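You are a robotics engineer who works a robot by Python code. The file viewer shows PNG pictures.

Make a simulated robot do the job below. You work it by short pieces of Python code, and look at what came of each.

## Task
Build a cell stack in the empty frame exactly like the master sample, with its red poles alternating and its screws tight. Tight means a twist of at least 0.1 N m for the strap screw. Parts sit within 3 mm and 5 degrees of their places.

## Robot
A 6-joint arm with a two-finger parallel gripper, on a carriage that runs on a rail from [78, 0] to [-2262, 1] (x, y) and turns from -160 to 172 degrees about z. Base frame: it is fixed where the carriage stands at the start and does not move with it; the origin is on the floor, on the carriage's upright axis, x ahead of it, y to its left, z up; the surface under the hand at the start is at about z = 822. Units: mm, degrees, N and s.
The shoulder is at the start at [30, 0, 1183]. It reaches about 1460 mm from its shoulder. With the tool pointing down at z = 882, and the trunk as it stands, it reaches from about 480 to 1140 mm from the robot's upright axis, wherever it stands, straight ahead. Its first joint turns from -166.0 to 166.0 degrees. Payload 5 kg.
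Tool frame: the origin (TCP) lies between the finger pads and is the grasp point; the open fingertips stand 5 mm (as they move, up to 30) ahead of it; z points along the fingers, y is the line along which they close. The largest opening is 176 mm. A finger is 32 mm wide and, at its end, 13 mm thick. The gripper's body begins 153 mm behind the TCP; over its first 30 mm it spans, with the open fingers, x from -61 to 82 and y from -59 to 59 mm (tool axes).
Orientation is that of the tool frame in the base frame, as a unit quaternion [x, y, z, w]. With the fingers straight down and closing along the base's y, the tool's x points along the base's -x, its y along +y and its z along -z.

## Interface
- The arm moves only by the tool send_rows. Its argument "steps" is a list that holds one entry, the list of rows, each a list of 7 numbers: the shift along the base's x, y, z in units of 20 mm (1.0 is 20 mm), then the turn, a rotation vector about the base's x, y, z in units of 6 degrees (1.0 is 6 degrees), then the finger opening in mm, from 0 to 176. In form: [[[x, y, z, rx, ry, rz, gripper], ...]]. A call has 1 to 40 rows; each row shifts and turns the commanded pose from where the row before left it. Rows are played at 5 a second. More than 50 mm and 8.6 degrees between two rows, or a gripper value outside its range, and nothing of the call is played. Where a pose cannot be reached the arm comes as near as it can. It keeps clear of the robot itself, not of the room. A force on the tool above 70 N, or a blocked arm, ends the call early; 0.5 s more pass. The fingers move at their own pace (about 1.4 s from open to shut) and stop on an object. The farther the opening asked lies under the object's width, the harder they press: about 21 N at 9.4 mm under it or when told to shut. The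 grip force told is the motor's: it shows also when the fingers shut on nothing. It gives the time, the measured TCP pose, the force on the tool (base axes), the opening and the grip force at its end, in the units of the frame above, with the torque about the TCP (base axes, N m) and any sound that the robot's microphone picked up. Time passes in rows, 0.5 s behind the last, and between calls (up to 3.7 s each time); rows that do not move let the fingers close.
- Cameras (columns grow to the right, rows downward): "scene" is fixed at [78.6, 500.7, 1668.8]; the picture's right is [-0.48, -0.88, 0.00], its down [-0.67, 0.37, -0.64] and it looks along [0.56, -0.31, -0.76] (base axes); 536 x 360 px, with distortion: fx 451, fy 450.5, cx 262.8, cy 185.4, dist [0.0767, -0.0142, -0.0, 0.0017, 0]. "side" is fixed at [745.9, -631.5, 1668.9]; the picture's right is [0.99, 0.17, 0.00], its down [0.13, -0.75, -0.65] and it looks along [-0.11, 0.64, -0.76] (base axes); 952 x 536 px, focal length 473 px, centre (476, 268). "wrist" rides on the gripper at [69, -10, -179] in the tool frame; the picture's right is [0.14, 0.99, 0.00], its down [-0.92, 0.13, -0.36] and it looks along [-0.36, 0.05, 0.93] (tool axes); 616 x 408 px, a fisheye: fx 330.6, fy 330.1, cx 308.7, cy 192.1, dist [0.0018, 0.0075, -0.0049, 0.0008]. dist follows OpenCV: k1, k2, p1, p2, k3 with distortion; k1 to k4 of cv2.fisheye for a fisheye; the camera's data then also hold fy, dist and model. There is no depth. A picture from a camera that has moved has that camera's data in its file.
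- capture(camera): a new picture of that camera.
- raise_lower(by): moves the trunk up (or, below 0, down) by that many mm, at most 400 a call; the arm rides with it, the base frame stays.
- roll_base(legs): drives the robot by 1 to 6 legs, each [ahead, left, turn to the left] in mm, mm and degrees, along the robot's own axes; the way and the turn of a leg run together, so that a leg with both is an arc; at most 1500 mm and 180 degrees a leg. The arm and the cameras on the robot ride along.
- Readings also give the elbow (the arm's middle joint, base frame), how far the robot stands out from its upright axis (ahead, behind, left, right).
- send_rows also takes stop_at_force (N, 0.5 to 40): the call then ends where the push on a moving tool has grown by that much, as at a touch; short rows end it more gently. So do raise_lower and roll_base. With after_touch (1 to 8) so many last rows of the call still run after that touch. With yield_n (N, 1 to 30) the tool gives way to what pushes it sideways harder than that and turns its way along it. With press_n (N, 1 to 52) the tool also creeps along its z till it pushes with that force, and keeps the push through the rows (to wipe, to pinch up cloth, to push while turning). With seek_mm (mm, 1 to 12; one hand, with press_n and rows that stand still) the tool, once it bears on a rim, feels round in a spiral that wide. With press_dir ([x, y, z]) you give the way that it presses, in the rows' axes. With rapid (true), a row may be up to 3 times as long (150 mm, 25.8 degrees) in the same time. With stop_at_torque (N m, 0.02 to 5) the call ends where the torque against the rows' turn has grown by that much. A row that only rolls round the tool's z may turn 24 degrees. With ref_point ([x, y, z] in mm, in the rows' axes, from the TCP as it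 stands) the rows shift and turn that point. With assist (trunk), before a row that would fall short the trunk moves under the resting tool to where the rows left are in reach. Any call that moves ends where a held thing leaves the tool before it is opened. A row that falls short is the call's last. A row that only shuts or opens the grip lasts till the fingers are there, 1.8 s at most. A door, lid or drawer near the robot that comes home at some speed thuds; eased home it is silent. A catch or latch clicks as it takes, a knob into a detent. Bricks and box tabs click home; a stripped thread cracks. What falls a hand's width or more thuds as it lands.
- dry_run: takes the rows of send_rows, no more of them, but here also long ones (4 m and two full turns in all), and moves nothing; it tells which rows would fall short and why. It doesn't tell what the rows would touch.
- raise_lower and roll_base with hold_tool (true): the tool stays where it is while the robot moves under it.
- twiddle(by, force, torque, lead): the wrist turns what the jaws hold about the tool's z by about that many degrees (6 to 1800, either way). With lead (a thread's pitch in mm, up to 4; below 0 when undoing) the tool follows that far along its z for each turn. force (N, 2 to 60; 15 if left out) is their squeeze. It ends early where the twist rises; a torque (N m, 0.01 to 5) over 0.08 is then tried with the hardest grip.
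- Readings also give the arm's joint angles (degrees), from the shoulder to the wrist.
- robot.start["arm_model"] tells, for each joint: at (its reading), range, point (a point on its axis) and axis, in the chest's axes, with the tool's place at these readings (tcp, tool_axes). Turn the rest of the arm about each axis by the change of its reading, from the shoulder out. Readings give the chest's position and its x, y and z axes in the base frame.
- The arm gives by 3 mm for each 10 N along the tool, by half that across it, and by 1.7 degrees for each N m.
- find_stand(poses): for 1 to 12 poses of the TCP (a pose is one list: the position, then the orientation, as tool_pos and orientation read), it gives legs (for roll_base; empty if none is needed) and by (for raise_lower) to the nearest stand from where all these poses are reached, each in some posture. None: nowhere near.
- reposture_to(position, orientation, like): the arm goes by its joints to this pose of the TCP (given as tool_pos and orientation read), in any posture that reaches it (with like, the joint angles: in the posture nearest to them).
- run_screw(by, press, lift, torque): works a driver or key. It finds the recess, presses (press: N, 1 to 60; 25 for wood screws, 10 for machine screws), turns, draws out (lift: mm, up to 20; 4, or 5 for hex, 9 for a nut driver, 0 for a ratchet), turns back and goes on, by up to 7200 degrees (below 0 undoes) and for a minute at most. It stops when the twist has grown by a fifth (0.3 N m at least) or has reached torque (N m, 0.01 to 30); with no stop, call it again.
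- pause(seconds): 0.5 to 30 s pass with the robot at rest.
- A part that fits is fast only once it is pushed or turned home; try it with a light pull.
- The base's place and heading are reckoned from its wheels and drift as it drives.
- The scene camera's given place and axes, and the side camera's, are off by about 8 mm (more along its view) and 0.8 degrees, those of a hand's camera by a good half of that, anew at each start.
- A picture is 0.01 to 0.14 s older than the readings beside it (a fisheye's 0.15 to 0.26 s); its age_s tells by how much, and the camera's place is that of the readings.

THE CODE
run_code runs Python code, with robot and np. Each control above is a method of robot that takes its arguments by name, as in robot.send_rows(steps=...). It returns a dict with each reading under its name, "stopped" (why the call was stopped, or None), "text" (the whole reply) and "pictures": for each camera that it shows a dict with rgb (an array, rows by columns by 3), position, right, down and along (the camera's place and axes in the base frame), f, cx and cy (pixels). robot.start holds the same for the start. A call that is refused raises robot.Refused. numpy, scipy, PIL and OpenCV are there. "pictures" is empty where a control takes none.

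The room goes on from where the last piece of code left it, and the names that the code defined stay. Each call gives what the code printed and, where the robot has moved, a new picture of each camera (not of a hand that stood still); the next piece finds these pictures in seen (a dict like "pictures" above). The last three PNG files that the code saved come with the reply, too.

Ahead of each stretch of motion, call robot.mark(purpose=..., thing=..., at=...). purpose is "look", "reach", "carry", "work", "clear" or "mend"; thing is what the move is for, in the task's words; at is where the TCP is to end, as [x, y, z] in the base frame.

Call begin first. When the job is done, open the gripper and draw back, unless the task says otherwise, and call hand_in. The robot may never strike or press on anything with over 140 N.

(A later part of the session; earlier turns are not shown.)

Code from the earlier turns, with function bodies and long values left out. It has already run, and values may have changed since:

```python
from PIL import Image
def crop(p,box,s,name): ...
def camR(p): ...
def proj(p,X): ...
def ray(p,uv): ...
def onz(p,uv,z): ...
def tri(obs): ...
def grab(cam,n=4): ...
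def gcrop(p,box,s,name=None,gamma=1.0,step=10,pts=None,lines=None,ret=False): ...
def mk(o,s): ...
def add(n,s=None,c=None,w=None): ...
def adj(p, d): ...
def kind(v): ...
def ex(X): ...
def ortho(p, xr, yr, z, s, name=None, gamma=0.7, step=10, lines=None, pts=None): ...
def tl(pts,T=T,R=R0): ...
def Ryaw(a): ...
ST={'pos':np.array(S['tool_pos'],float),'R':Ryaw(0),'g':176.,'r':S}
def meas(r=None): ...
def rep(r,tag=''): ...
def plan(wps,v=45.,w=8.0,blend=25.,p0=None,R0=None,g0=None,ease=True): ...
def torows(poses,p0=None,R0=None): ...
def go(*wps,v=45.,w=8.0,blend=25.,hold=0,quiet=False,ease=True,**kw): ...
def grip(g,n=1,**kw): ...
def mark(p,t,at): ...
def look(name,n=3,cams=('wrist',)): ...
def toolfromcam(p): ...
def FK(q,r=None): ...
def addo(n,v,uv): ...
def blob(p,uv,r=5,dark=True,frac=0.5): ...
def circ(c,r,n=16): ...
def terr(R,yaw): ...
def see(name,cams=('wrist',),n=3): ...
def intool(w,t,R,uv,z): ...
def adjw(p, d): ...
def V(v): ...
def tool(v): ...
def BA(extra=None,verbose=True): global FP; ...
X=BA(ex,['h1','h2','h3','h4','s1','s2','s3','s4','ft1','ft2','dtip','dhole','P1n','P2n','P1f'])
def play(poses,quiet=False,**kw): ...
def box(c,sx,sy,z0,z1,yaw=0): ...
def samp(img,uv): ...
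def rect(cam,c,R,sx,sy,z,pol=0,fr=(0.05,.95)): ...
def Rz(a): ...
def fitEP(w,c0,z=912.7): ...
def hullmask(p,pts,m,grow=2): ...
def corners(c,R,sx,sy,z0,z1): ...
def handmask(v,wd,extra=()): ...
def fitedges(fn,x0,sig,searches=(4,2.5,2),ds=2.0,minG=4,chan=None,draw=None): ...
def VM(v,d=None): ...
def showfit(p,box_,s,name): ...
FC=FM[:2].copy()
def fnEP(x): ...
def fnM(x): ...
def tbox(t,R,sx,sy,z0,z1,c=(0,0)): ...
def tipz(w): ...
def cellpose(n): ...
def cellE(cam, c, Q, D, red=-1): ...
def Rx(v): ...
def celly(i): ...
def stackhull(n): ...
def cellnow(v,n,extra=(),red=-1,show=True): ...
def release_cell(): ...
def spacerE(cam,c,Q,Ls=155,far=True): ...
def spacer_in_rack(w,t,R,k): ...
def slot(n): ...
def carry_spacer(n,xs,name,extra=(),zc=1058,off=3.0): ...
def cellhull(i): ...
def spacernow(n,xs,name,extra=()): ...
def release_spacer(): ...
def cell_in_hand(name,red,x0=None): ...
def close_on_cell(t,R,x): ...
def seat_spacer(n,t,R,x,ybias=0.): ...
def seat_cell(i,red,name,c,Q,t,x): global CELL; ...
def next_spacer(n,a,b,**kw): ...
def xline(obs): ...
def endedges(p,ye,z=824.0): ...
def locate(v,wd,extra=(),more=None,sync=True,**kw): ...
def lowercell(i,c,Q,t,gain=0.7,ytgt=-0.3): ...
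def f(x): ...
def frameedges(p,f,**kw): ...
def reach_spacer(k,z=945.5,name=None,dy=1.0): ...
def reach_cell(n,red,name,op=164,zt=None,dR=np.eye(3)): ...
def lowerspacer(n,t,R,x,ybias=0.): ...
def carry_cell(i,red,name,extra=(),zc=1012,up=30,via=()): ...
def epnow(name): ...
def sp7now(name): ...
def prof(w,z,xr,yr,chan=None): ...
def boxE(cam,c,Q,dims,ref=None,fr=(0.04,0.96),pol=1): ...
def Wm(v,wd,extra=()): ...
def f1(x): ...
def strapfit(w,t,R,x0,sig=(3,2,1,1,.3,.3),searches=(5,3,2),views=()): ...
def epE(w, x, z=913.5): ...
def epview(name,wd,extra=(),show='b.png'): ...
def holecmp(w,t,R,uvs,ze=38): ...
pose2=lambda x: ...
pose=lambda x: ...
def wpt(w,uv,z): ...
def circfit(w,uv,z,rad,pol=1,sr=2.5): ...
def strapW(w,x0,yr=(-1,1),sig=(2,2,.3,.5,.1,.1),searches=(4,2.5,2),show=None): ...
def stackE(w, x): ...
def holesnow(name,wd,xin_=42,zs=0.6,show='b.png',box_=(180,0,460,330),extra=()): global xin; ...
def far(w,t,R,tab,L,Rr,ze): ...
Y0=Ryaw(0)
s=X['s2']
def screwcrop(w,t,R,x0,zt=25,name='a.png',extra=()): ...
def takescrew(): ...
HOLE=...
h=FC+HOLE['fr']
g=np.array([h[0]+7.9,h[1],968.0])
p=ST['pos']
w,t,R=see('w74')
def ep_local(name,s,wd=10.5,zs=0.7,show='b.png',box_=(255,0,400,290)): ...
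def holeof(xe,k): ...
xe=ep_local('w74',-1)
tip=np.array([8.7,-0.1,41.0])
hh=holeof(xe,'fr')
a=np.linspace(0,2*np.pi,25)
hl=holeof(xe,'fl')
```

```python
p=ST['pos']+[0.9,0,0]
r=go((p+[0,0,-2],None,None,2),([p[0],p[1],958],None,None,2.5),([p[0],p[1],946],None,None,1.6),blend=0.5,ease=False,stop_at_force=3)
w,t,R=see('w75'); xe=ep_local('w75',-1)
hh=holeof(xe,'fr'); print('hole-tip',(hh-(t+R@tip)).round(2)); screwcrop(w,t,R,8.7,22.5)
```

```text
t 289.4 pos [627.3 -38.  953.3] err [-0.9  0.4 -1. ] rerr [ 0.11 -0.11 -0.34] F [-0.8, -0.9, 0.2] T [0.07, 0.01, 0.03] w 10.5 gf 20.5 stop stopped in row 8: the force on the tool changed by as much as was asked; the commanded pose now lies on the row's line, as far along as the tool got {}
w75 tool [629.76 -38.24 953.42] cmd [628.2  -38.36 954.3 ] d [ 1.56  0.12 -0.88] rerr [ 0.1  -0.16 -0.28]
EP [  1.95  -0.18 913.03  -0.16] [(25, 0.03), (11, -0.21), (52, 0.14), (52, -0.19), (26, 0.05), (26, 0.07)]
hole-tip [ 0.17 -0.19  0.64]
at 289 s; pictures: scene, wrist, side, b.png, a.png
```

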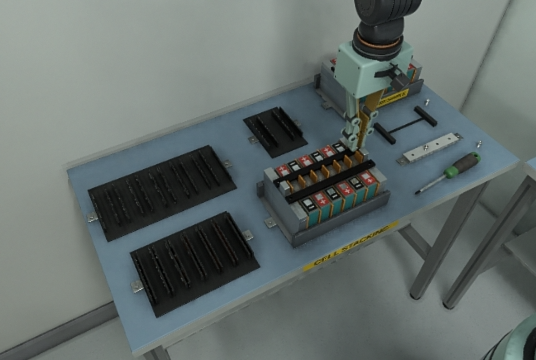

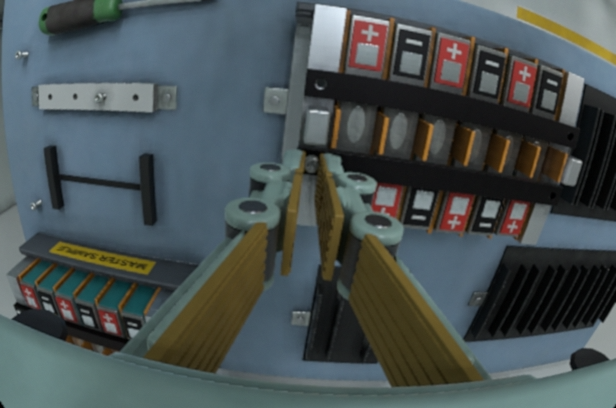

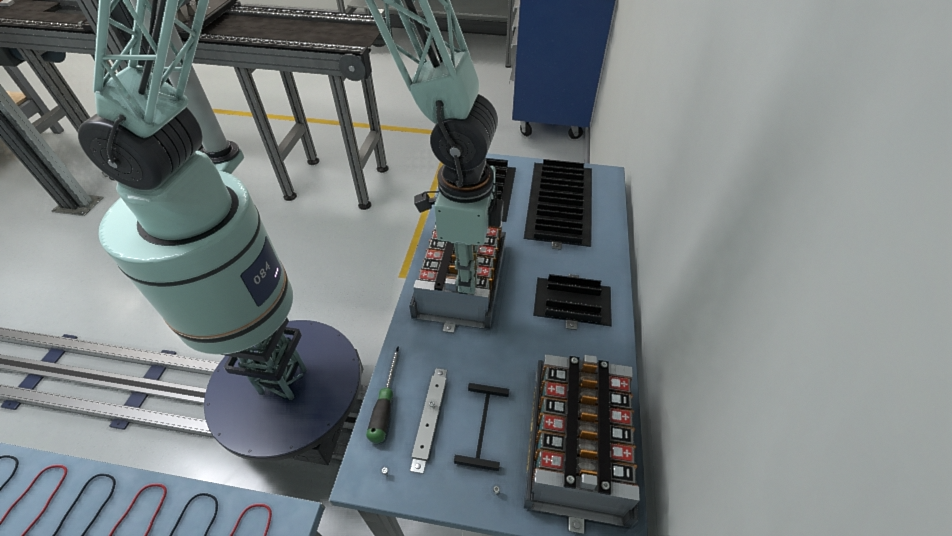

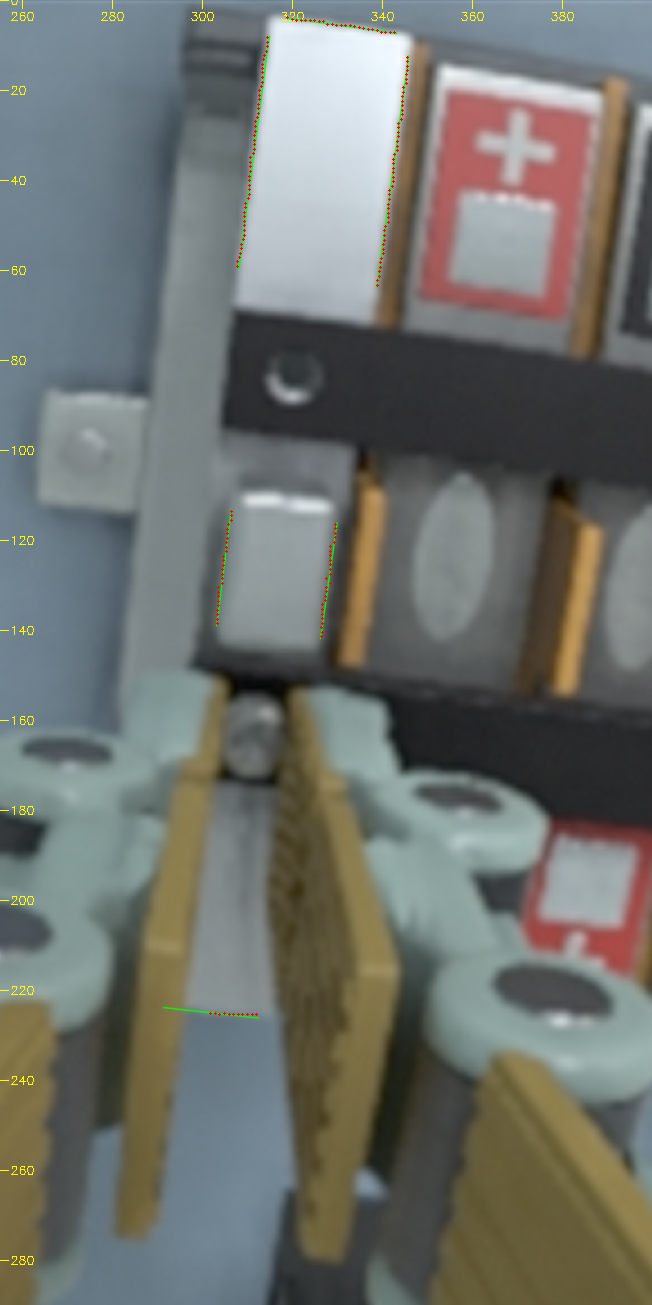

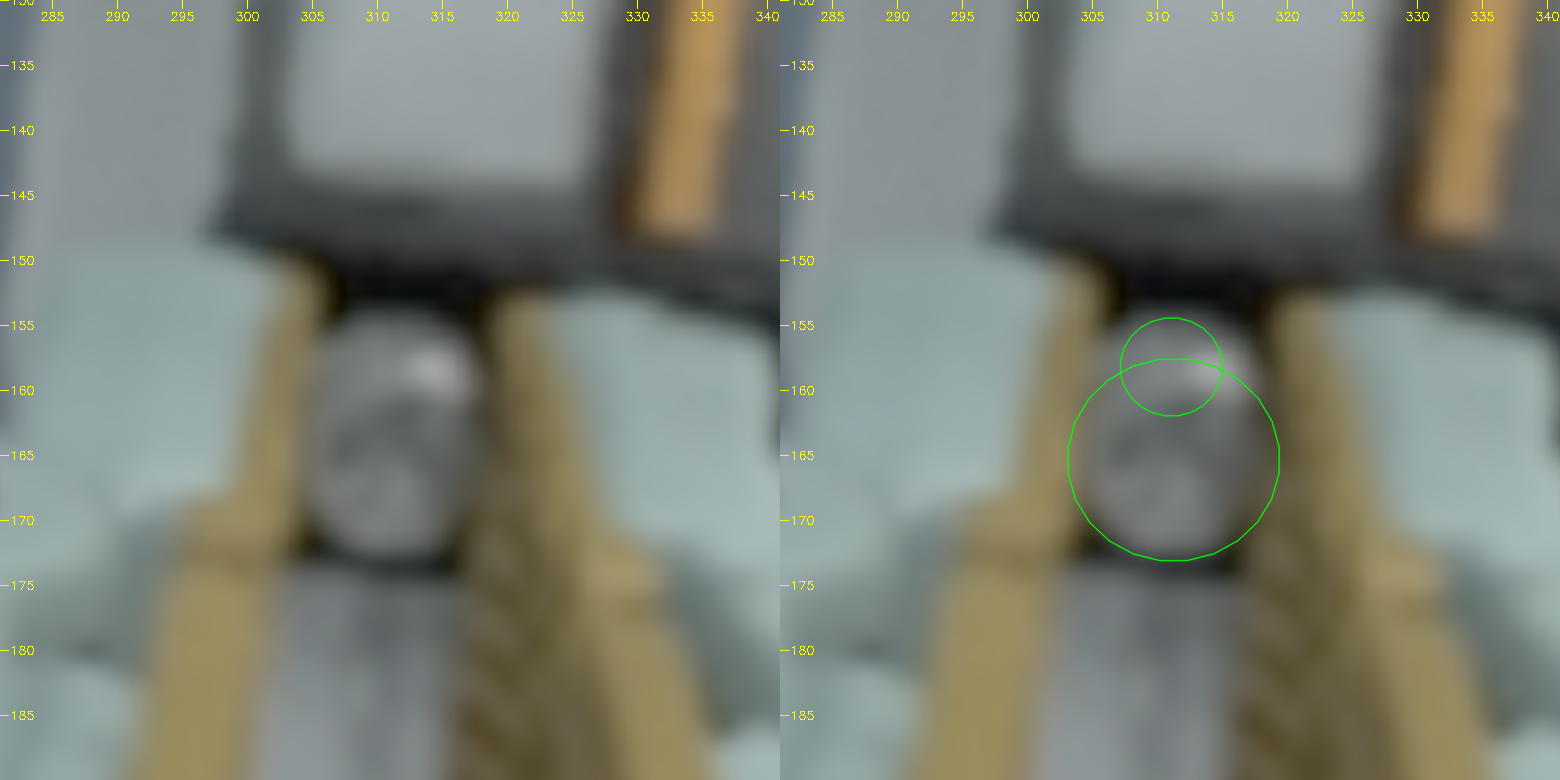

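```python
mark('clear','screw',ST['pos']+[0,0,30]); grip(18,2)
w,t,R=see('w76',('wrist','scene','side')); xe=ep_local('w76',-1,18,show=None)
hh=holeof(xe,'fr'); a=np.linspace(0,2*np.pi,25); circ=lambda c,r_: c+np.c_[r_*np.cos(a),r_*np.sin(a),0*a]
bx=(285,135,340,190)
Image.fromarray(np.hstack([gcrop(w,bx,14,None,0.55,ret=True,step=5),gcrop(w,bx,14,None,0.55,ret=True,step=5,lines=[circ(hh+[0,0,18],5.2),circ(hh+[0,0,13.5],5.2)])])).save('a.png')
sc=V('scene76'); q=proj(sc,hh+[0,0,12]); gcrop(sc,(int(q[0])-20,int(q[1])-20,int(q[0])+20,int(q[1])+20),20,'b.png',0.6,step=5)
```

```text
t 290.1 pos [627.4 -37.9 953.3] err [-0.8  0.5 -1. ] rerr [-0.23  0.11 -0.34] F [0.1, -0.1, 0.5] T [0.03, 0.01, -0.02] w 18.4 gf 0.1 stop None {}
w76 tool [627.7  -38.07 954.95] cmd [628.2  -38.36 954.3 ] d [-0.5   0.29  0.65] rerr [-0.43  0.15 -0.35]
EP [ -0.15  -0.01 914.39  -0.19] [(24, 0.03), (20, -0.03), (52, 0.2), (51, -0.23), (26, -0.04), (26, 0.15)]
at 290 s; pictures: scene, wrist, side, a.png, b.png
```

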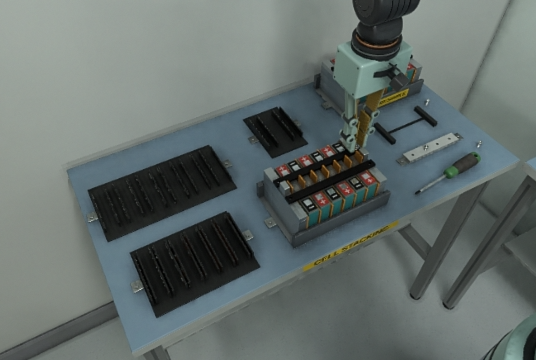

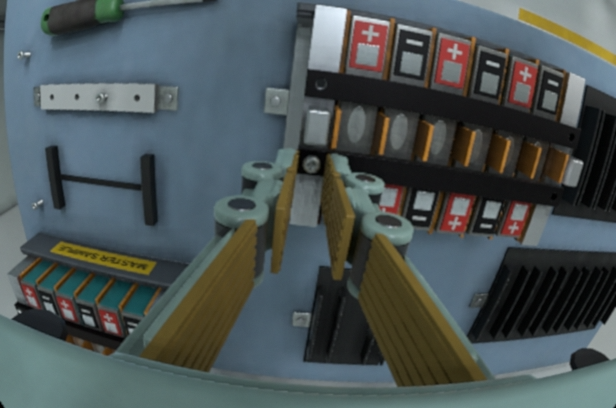

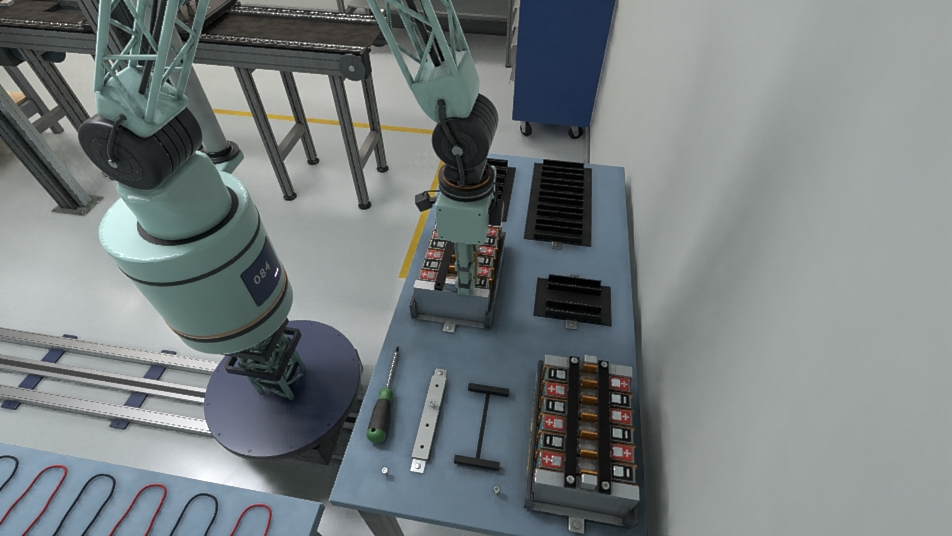

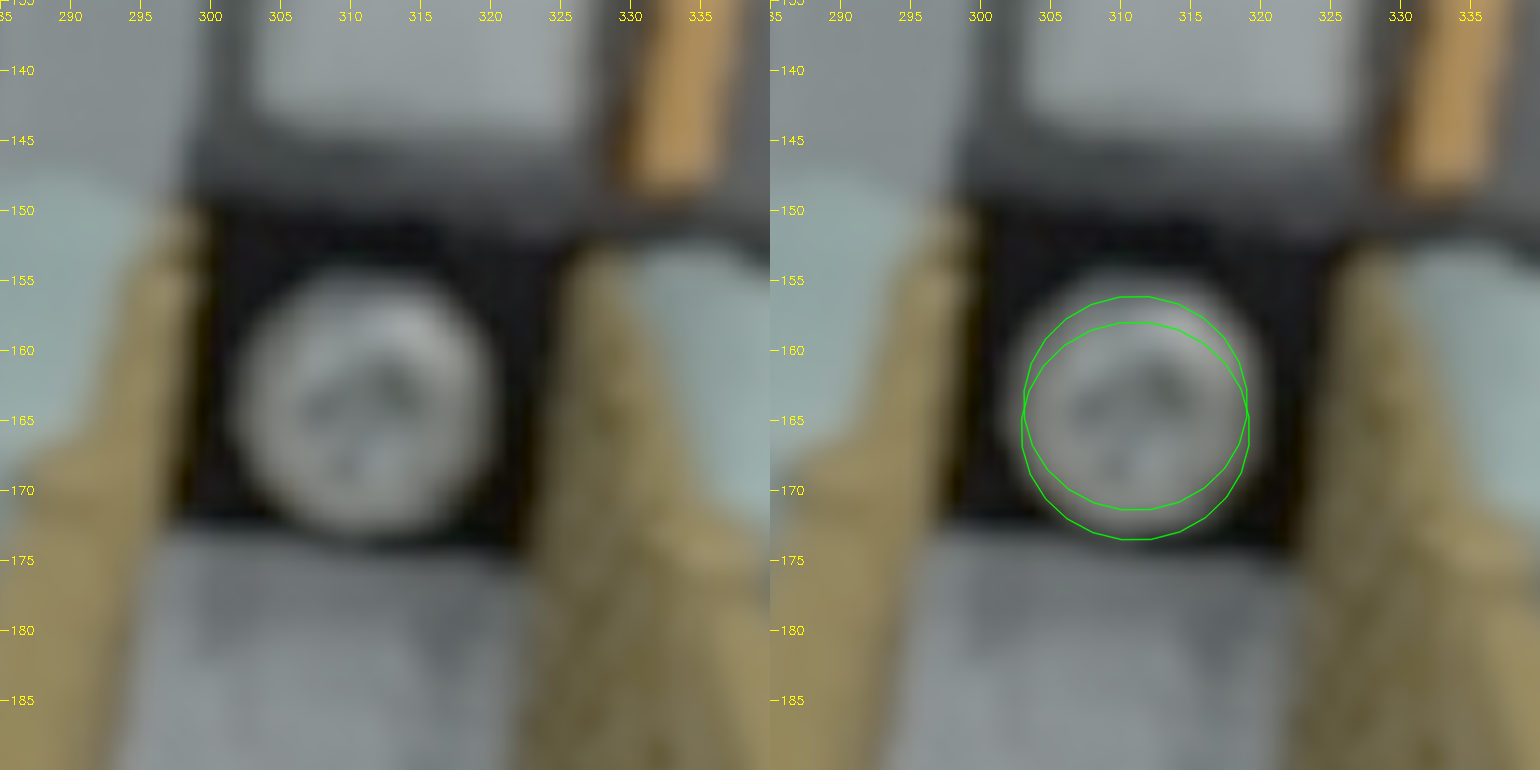

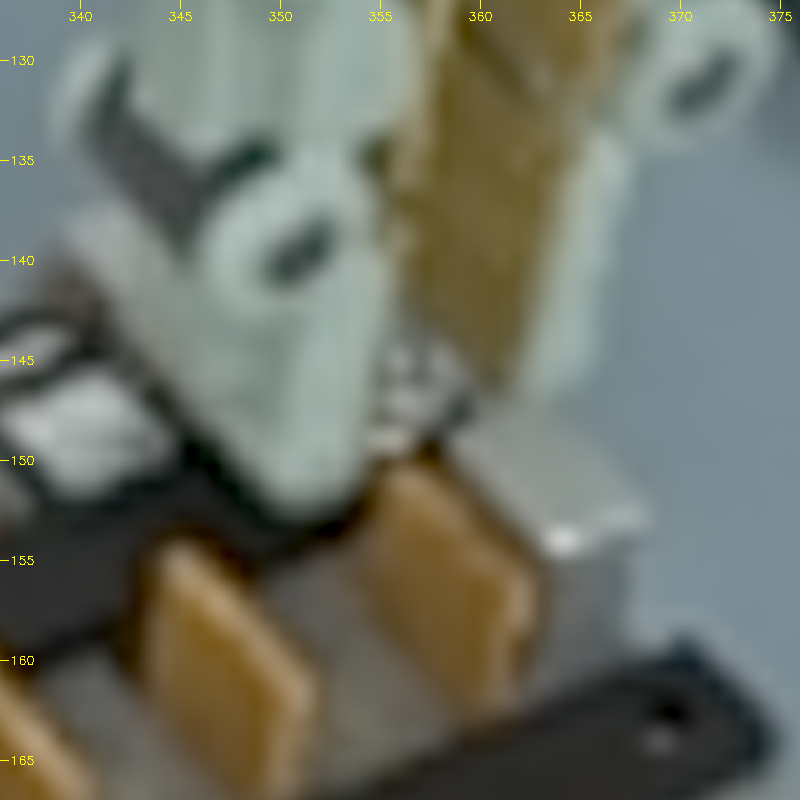

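```python
def reachscrew(key,xo,name,z=862.0,via=None):
    s=X[key]; g=np.array([s[0]+xo,s[1],z]); p=ST['pos']; mark('reach','screw',g)
    wp=[(p+[0,0,28],None,ST['g'],14)]+([(v_,None,22) for v_ in via] if via else [])+[([g[0],g[1]+6,925],Y0,22),(g+[0,0,12],None,22,20),(g,None,22,7)]
    go(*wp,v=45,blend=18,hold=3)
    w,t,R=see(name); screwcrop(w,t,R,xo,t[2]-836.5); return w,t,R
w,t,R=reachscrew('s4',8,'w77',via=[[640,-85,985]])
```

```text
t 294.0 pos [ 745.4 -385.7  861.4] err [-0.3 -0.6 -0.6] rerr [-0.11  0.   -0.23] F [-0.5, -0.1, 0.3] T [-0.02, -0.02, -0.02] w 22.2 gf 0.1 stop None {}
w77 tool [ 745.5  -385.18  862.05] cmd [ 745.67 -385.13  862.  ] d [-0.17 -0.05  0.05] rerr [-0.24  0.01 -0.18]
at 294 s; pictures: scene, wrist, side, a.png
```

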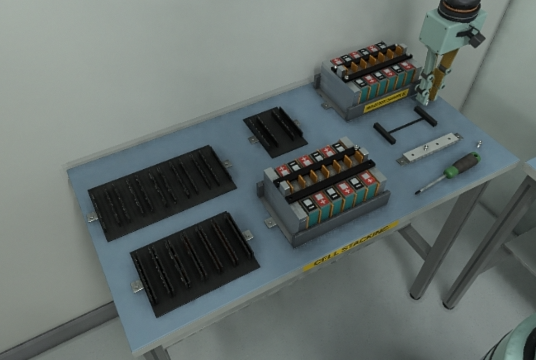

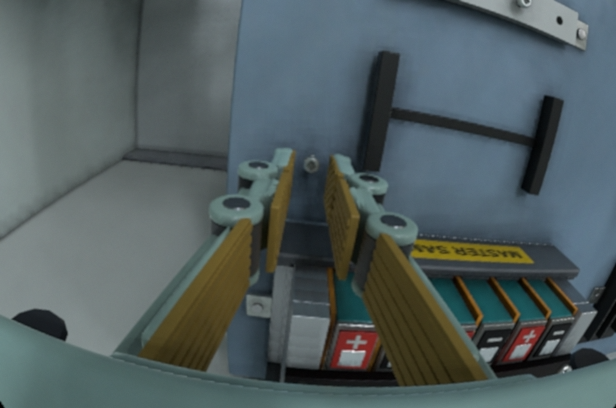

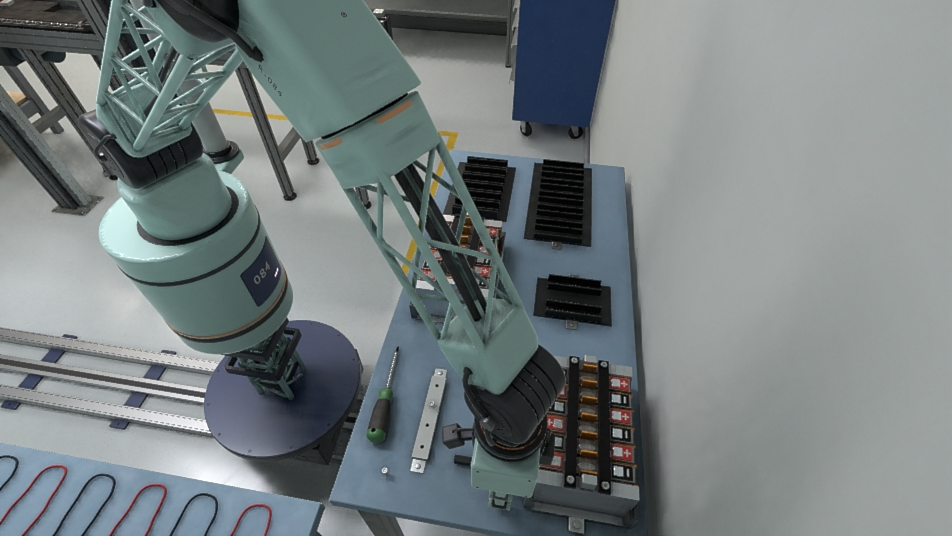

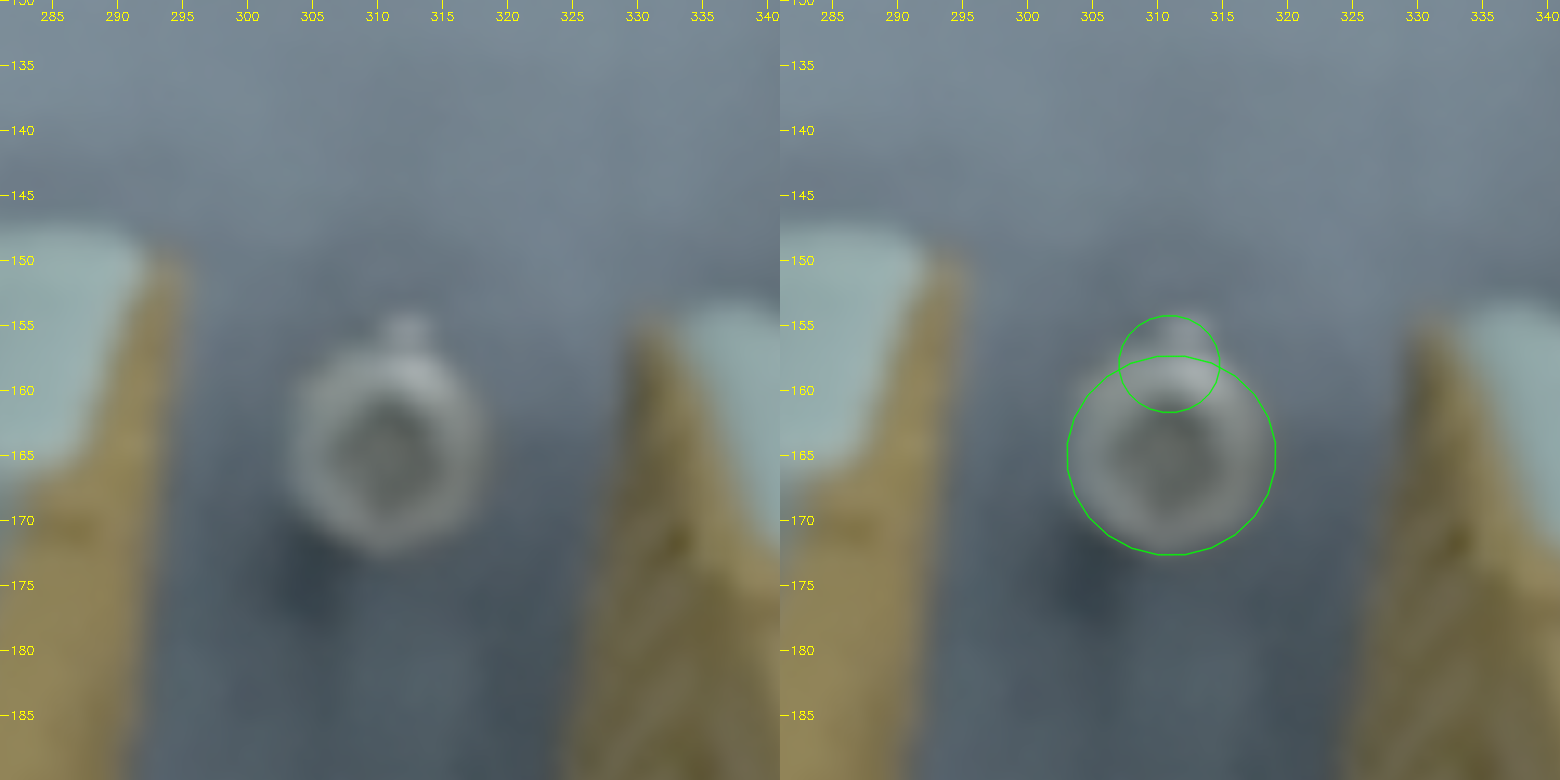

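```python
takescrew()
def carryscrew(k,xo,name,zt=41.7,via=None):
    h=FC+HOLE[k]; g=np.array([h[0]+xo,h[1],926.5+zt]); mark('carry','screw',g+[0,0,-14]); p=ST['pos']
    wp=[(p+[0,0,25],None,None,14)]+[(v_,) for v_ in via]+[([g[0],g[1]-8,984],None,None,35),(g,None,None,8)]
    go(*wp,v=45,blend=18,hold=3)
    w,t,R=see(name); xe=ep_local(name,-1 if k[0]=='f' else 1); tip=np.array([xo,-0.1,zt])
    d=holeof(xe,k)-(t+R@tip); print('hole-tip',d.round(2)); screwcrop(w,t,R,xo,zt-17.5); return w,t,R,d
w,t,R,d=carryscrew('nr',9.0,'w78',via=[[730,-350,950],[655,-70,992]])
```

```text
t 295.6 pos [ 745.4 -385.7  861.4] err [-0.3 -0.6 -0.6] rerr [-0.11  0.   -0.23] F [-0.3, -0.7, 0.2] T [0.02, -0.01, 0.0] w 10.4 gf 19.3 stop None {}
 t 300.3 pos [629.1 166.3 968.4] err [ 0.4 -2.2  0.2] rerr [-0.11  0.   -0.23] F [-0.3, -0.4, 0.5] T [-0.02, 0.0, -0.01] w 10.4 gf 19.4 stop None {}
w78 tool [628.18 167.47 969.7 ] cmd [628.7  168.54 968.2 ] d [-0.52 -1.06  1.5 ] rerr [-0.36 -0.05 -0.08]
EP [ -0.52  -0.51 913.61  -0.09] [(23, -0.0), (9, 0.01), (48, 0.08), (48, -0.11), (24, -0.61), (24, 1.66)]
hole-tip [ -0.33   1.17 -14.39]
at 300 s; pictures: scene, wrist, side, b.png, a.png
```

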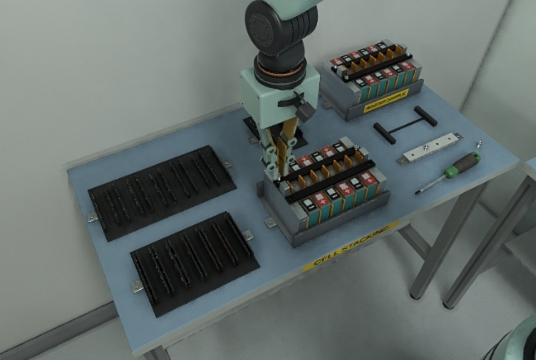

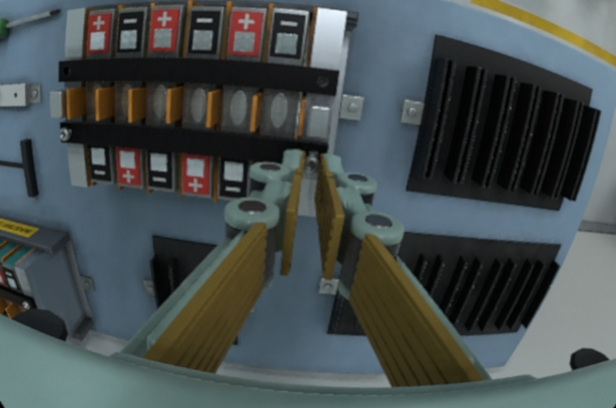

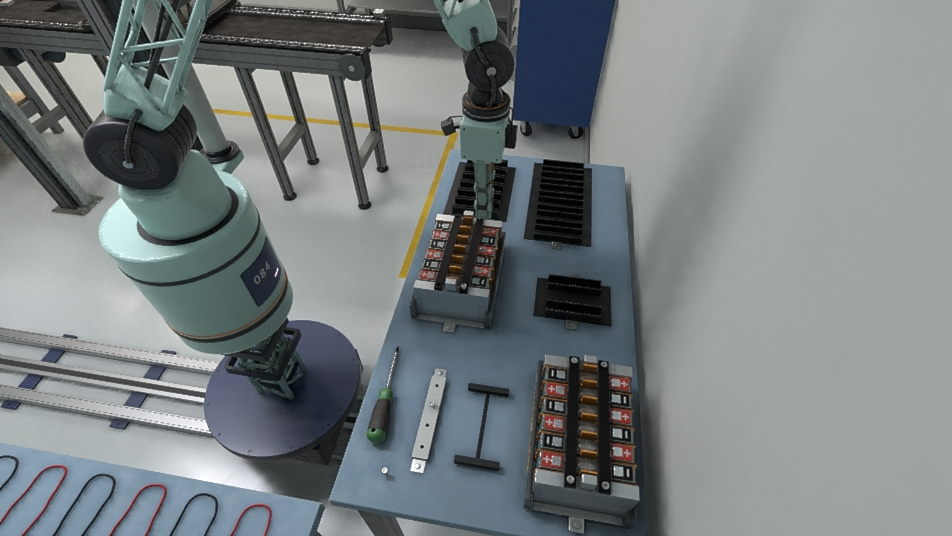

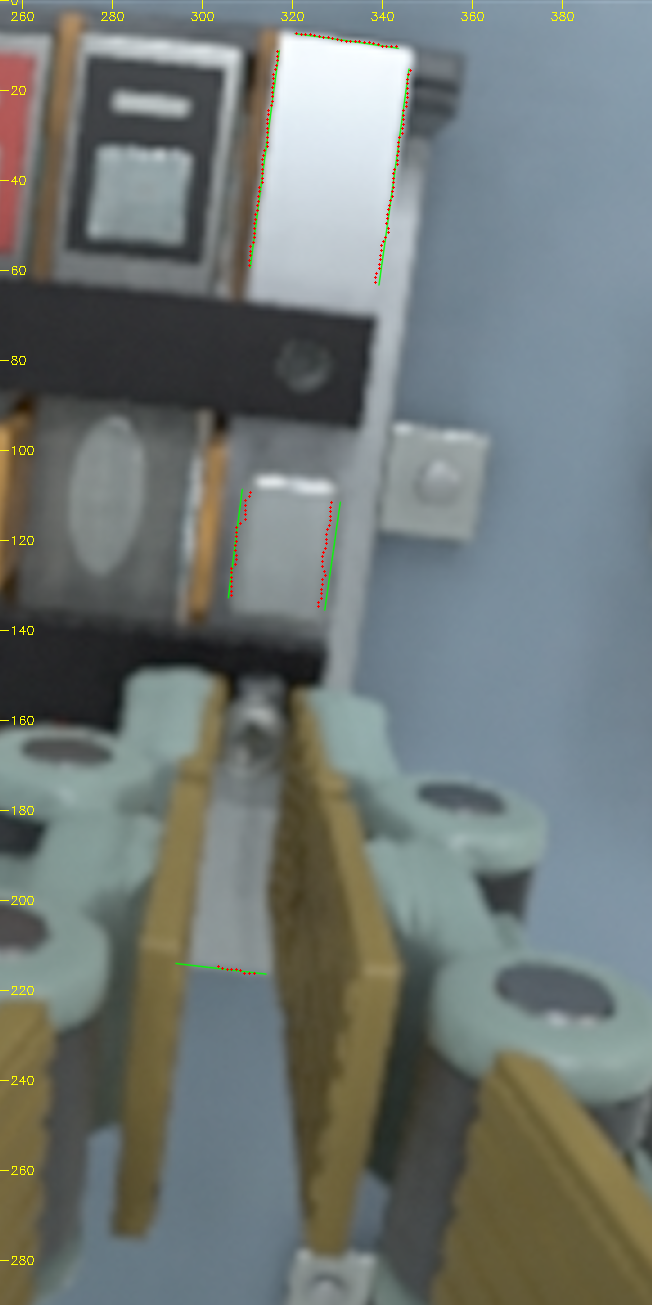

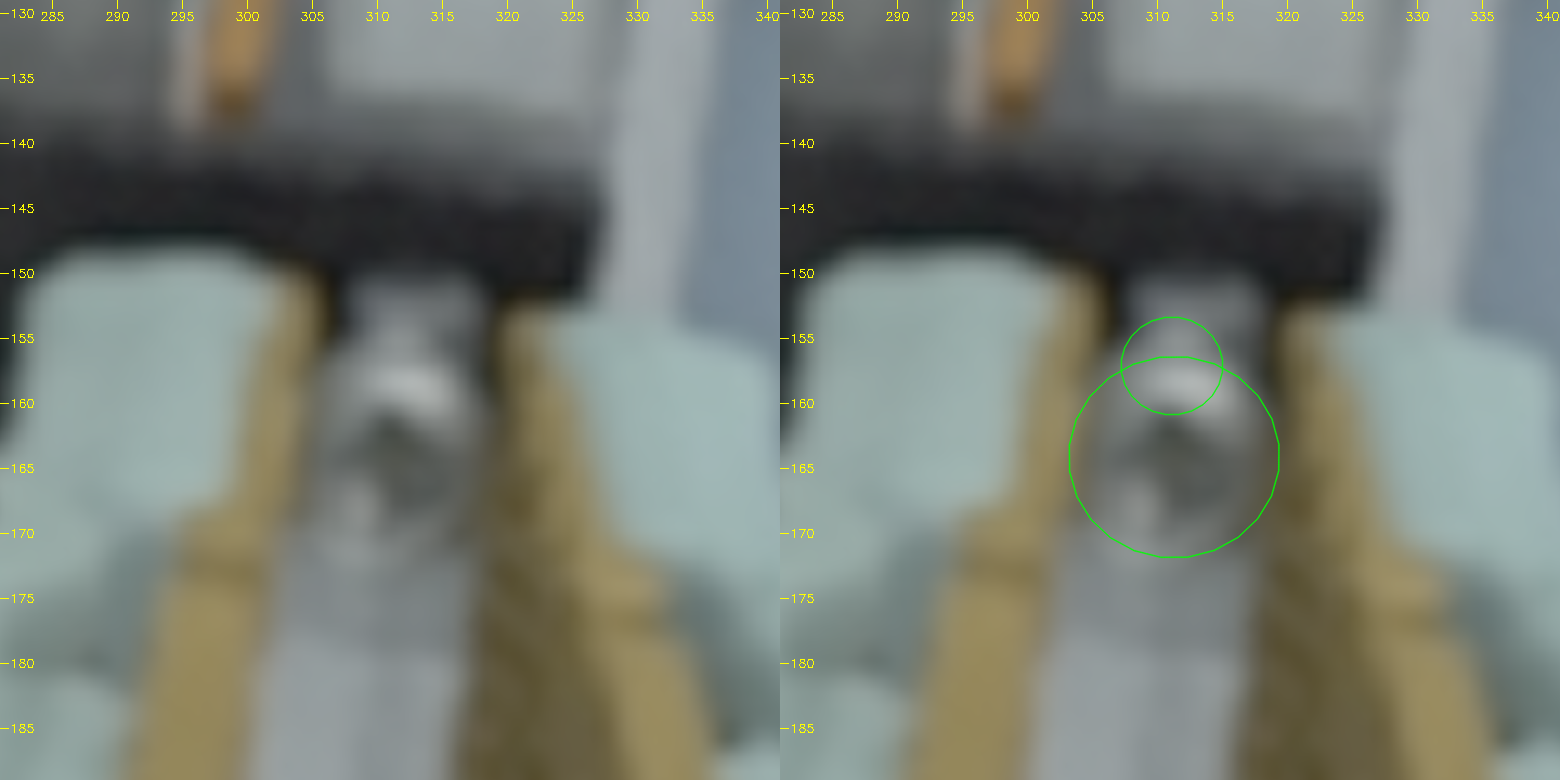

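```python
xe=ep_local('w78',1,show=None); hl=holeof(xe,'nl'); hr=holeof(xe,'nr')
a1=gcrop(w,(303,60,343,100),20,None,0.45,ret=True,step=5,lines=[circ(hl,3),circ(hl+[0,0,7.7],4.25)])
a2=gcrop(w,(292,135,332,175),20,None,0.45,ret=True,step=5,lines=[circ(hr+[0,0,7.7],4.25),circ(hr,4.25)])
Image.fromarray(np.hstack([a1,a2])).save('a.png')
```

```text
EP [ -0.52  -0.51 913.61  -0.09] [(23, -0.0), (9, 0.01), (48, 0.08), (48, -0.11), (24, -0.61), (24, 1.66)]
at 300 s; pictures: a.png
```

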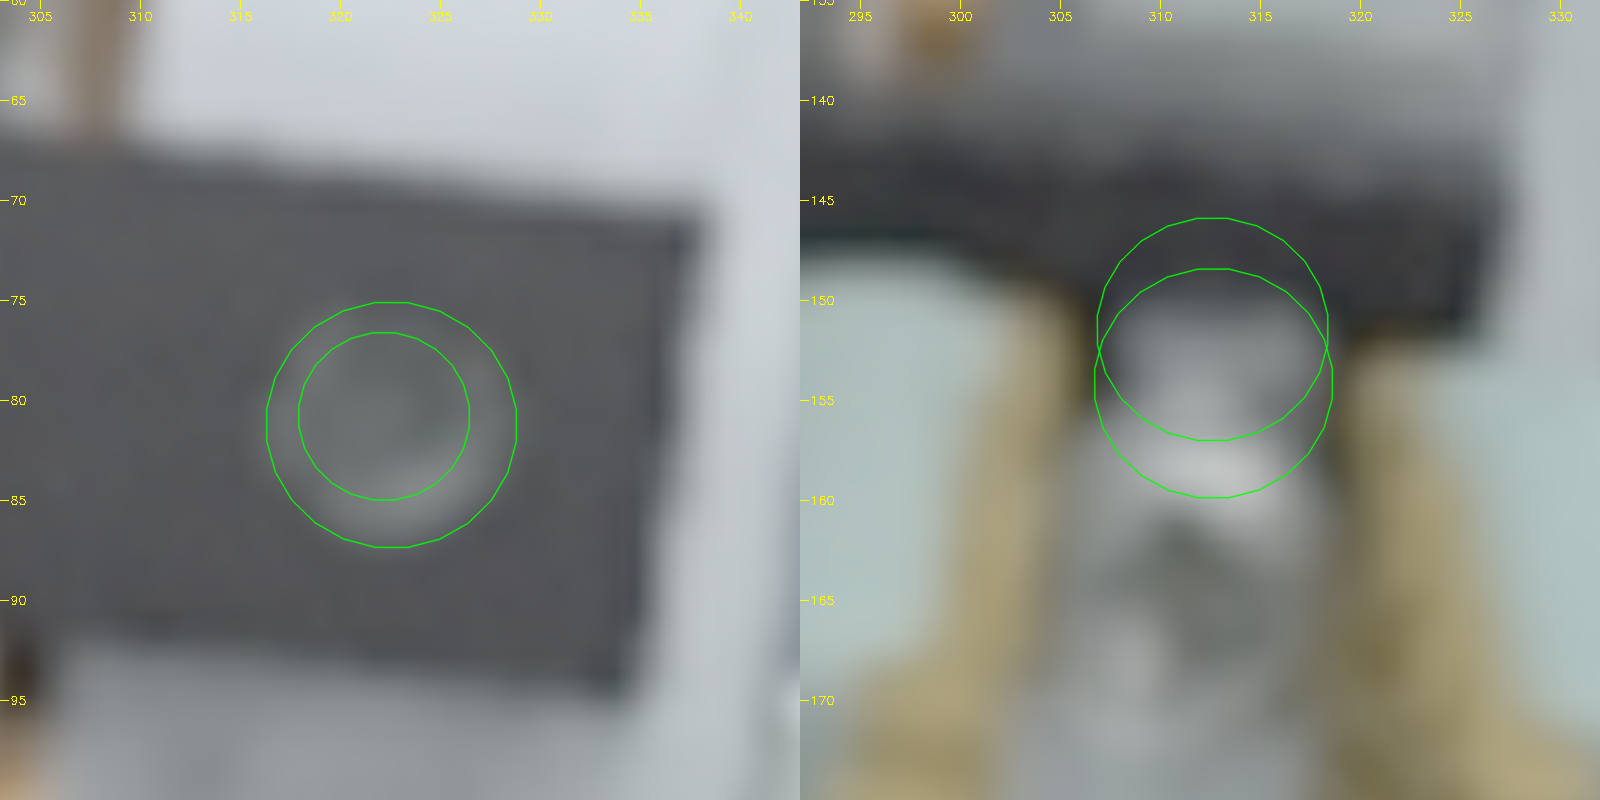

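```python
def setscrew(k,dx,dy,name,xo,zt=41.7):
    p=ST['pos']+[dx,dy,0]; z0=p[2]
    r=go((p+[0,0,-2],None,None,2),([p[0],p[1],z0-10],None,None,2.5),([p[0],p[1],z0-21],None,None,1.6),blend=0.5,ease=False,stop_at_force=3)
    w,t,R=see(name); xe=ep_local(name,-1 if k[0]=='f' else 1,show=None)
    d=holeof(xe,k)+[-0.5,0,0]-(t+R@[xo,-0.1,zt]); print('hole-tip',d.round(2)); screwcrop(w,t,R,xo,zt-16.5); return d
def letscrew(k,name):
    mark('clear','screw',ST['pos']+[0,0,30]); grip(18,2)
    w,t,R=see(name); xe=ep_local(name,-1 if k[0]=='f' else 1,18,show=None)
    hh=holeof(xe,k)+[-0.5,0,0]; q=proj(w,hh+[0,0,15]); bx=(int(q[0])-27,int(q[1])-27,int(q[0])+28,int(q[1])+28)
    Image.fromarray(np.hstack([gcrop(w,bx,14,None,0.55,ret=True,step=5),gcrop(w,bx,14,None,0.55,ret=True,step=5,lines=[circ(hh+[0,0,18],5.5),circ(hh+[0,0,13.5],5.5)])])).save('b.png')
d=setscrew('nr',-1.2,1.1,'w79',8.3)
if abs(d[2])<2 and np.linalg.norm(d[:2])<1.4: letscrew('nr','w80')
```

```text
t 302.6 pos [626.9 166.6 953.8] err [-0.6 -3.  -1. ] rerr [-0.11  0.   -0.23] F [0.4, -0.1, -1.1] T [0.0, -0.02, 0.03] w 10.4 gf 19.2 stop stopped in row 9: the force on the tool changed by as much as was asked; the commanded pose now lies on the row's line, as far along as the tool got {}
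w79 tool [627.78 169.91 955.03] cmd [627.5  169.64 954.8 ] d [0.28 0.28 0.23] rerr [-0.2  -0.05 -0.13]
EP [  0.9    0.74 913.35   0.04] [(24, 0.02), (11, 0.05), (51, 0.11), (46, -0.12), (26, -0.46), (24, 1.71)]
hole-tip [ 0.29 -0.09  0.03]
 t 303.3 pos [626.9 166.5 953.8] err [-0.6 -3.1 -1. ] rerr [-0.11  0.   -0.23] F [0.2, -1.2, -0.1] T [0.02, -0.04, -0.02] w 17.5 gf 0.2 stop None {}
w80 tool [627.79 169.91 955.13] cmd [627.5  169.64 954.8 ] d [0.29 0.27 0.33] rerr [-0.2  -0.06 -0.13]
EP [  0.96   0.73 913.49   0.02] [(24, 0.02), (20, -0.01), (51, 0.13), (47, -0.14), (26, -0.51), (25, 1.61)]
at 303 s; pictures: scene, wrist, side, a.png, b.png
```

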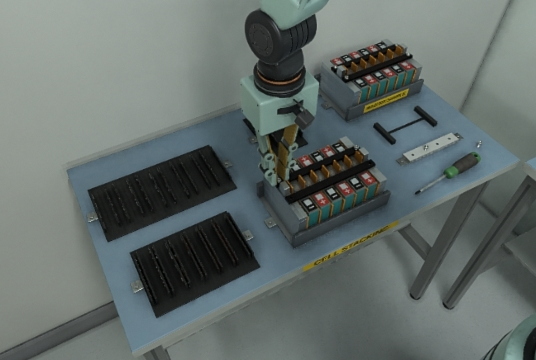

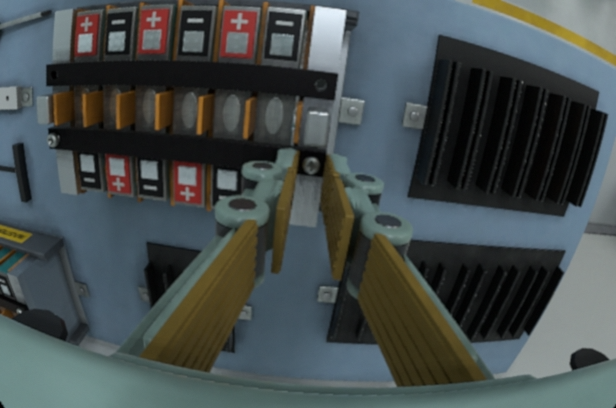

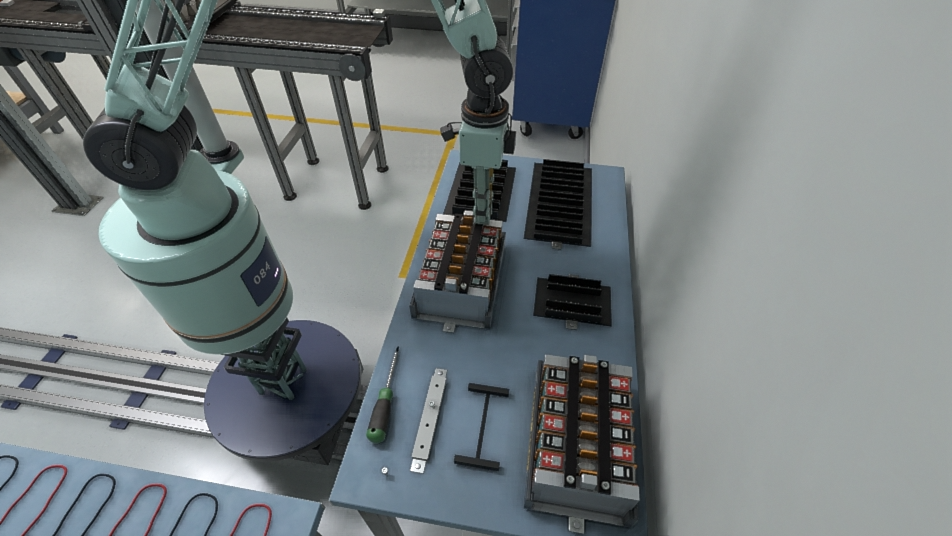

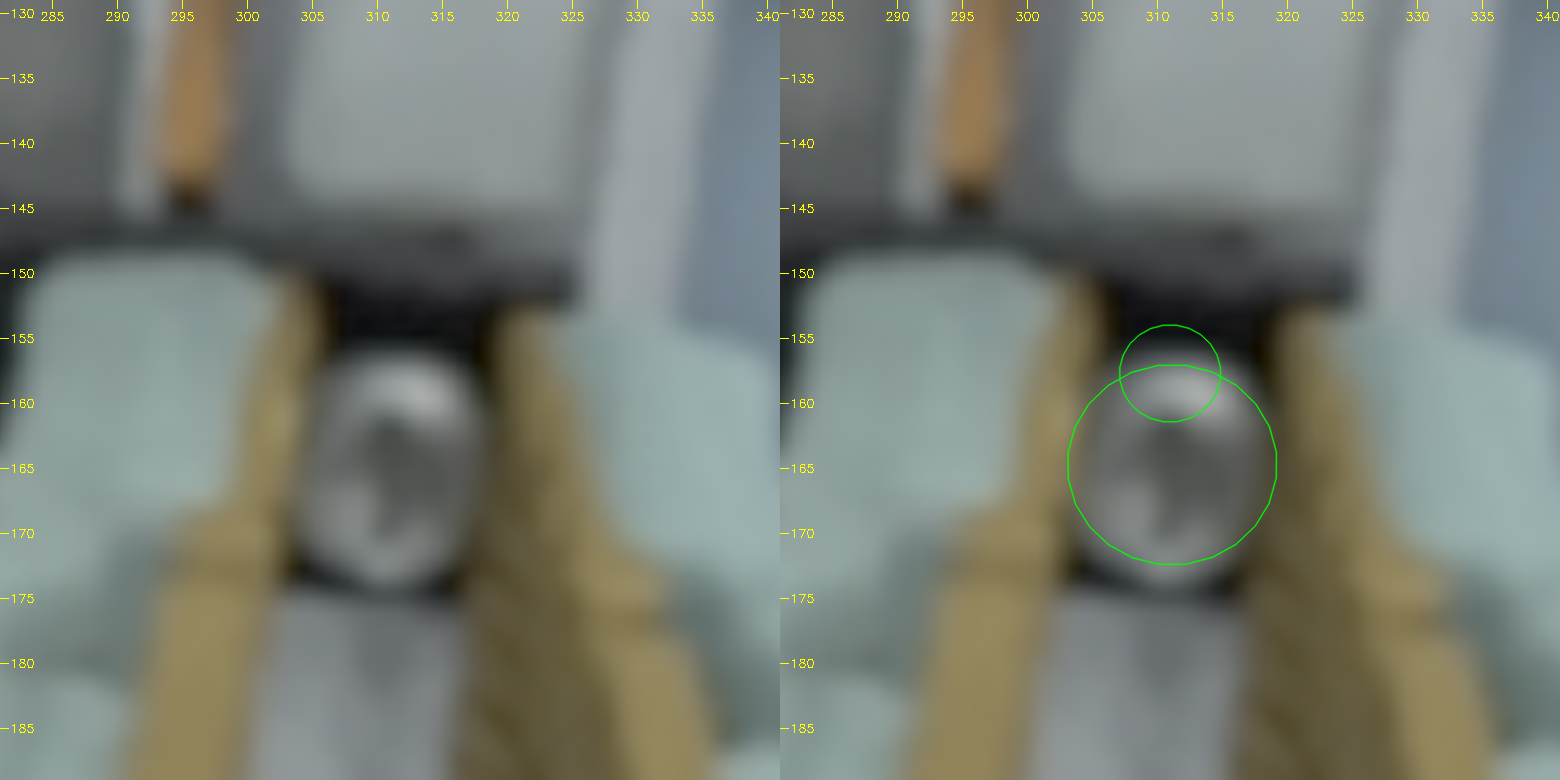

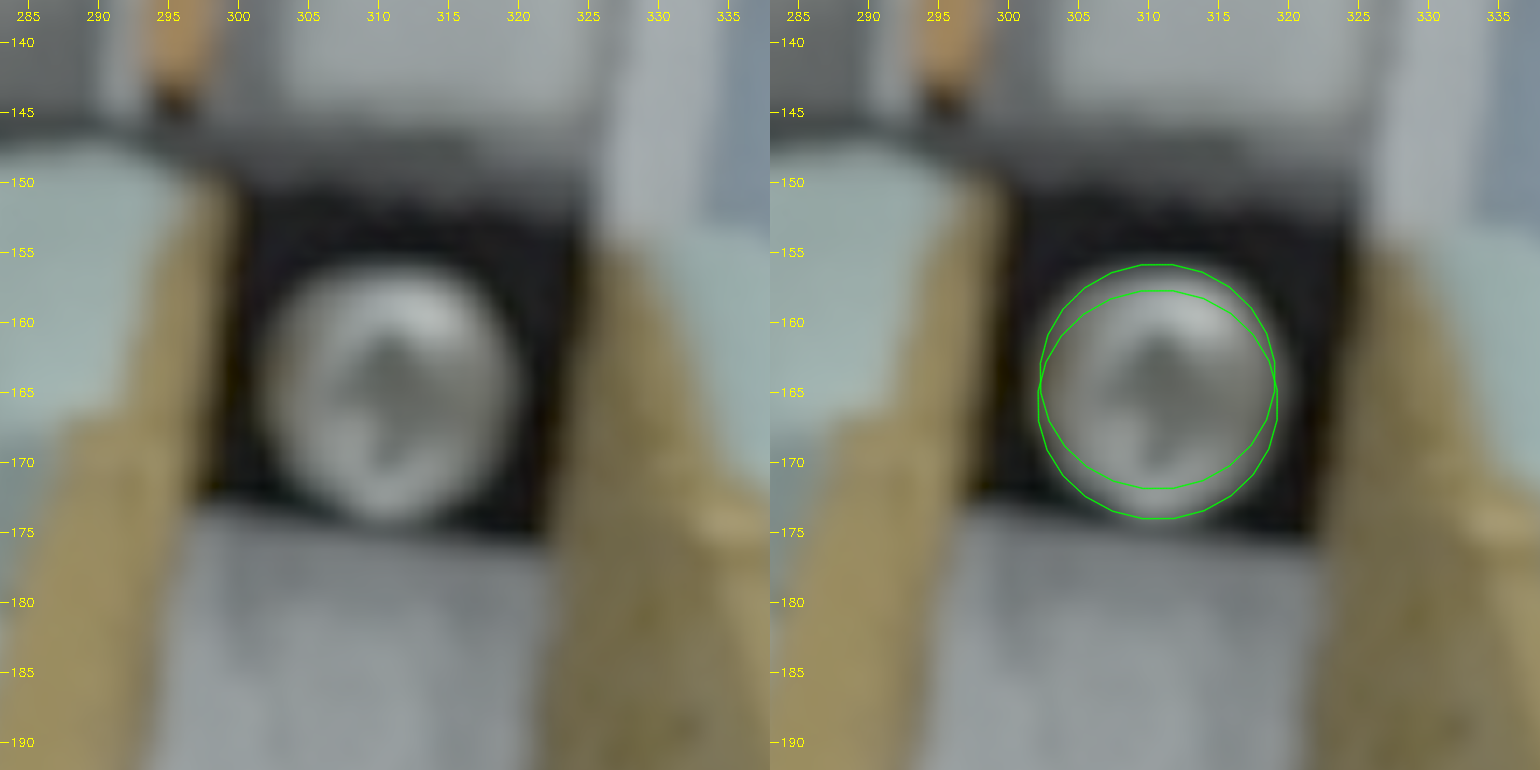

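```python
w,t,R=reachscrew('s3',-8,'w81',via=[[620,120,988],[570,-90,985]])
```

```text
t 308.0 pos [ 537.6 -386.9  861.9] err [-0.4 -0.4 -0.1] rerr [-0.11  0.   -0.23] F [0.6, 0.2, -0.2] T [-0.04, -0.02, -0.05] w 22.1 gf 0.0 stop None {}
w81 tool [ 538.36 -387.18  862.86] cmd [ 538.05 -386.46  862.  ] d [ 0.31 -0.72  0.86] rerr [-0.29 -0.01 -0.14]
at 308 s; pictures: scene, wrist, side, a.png
```

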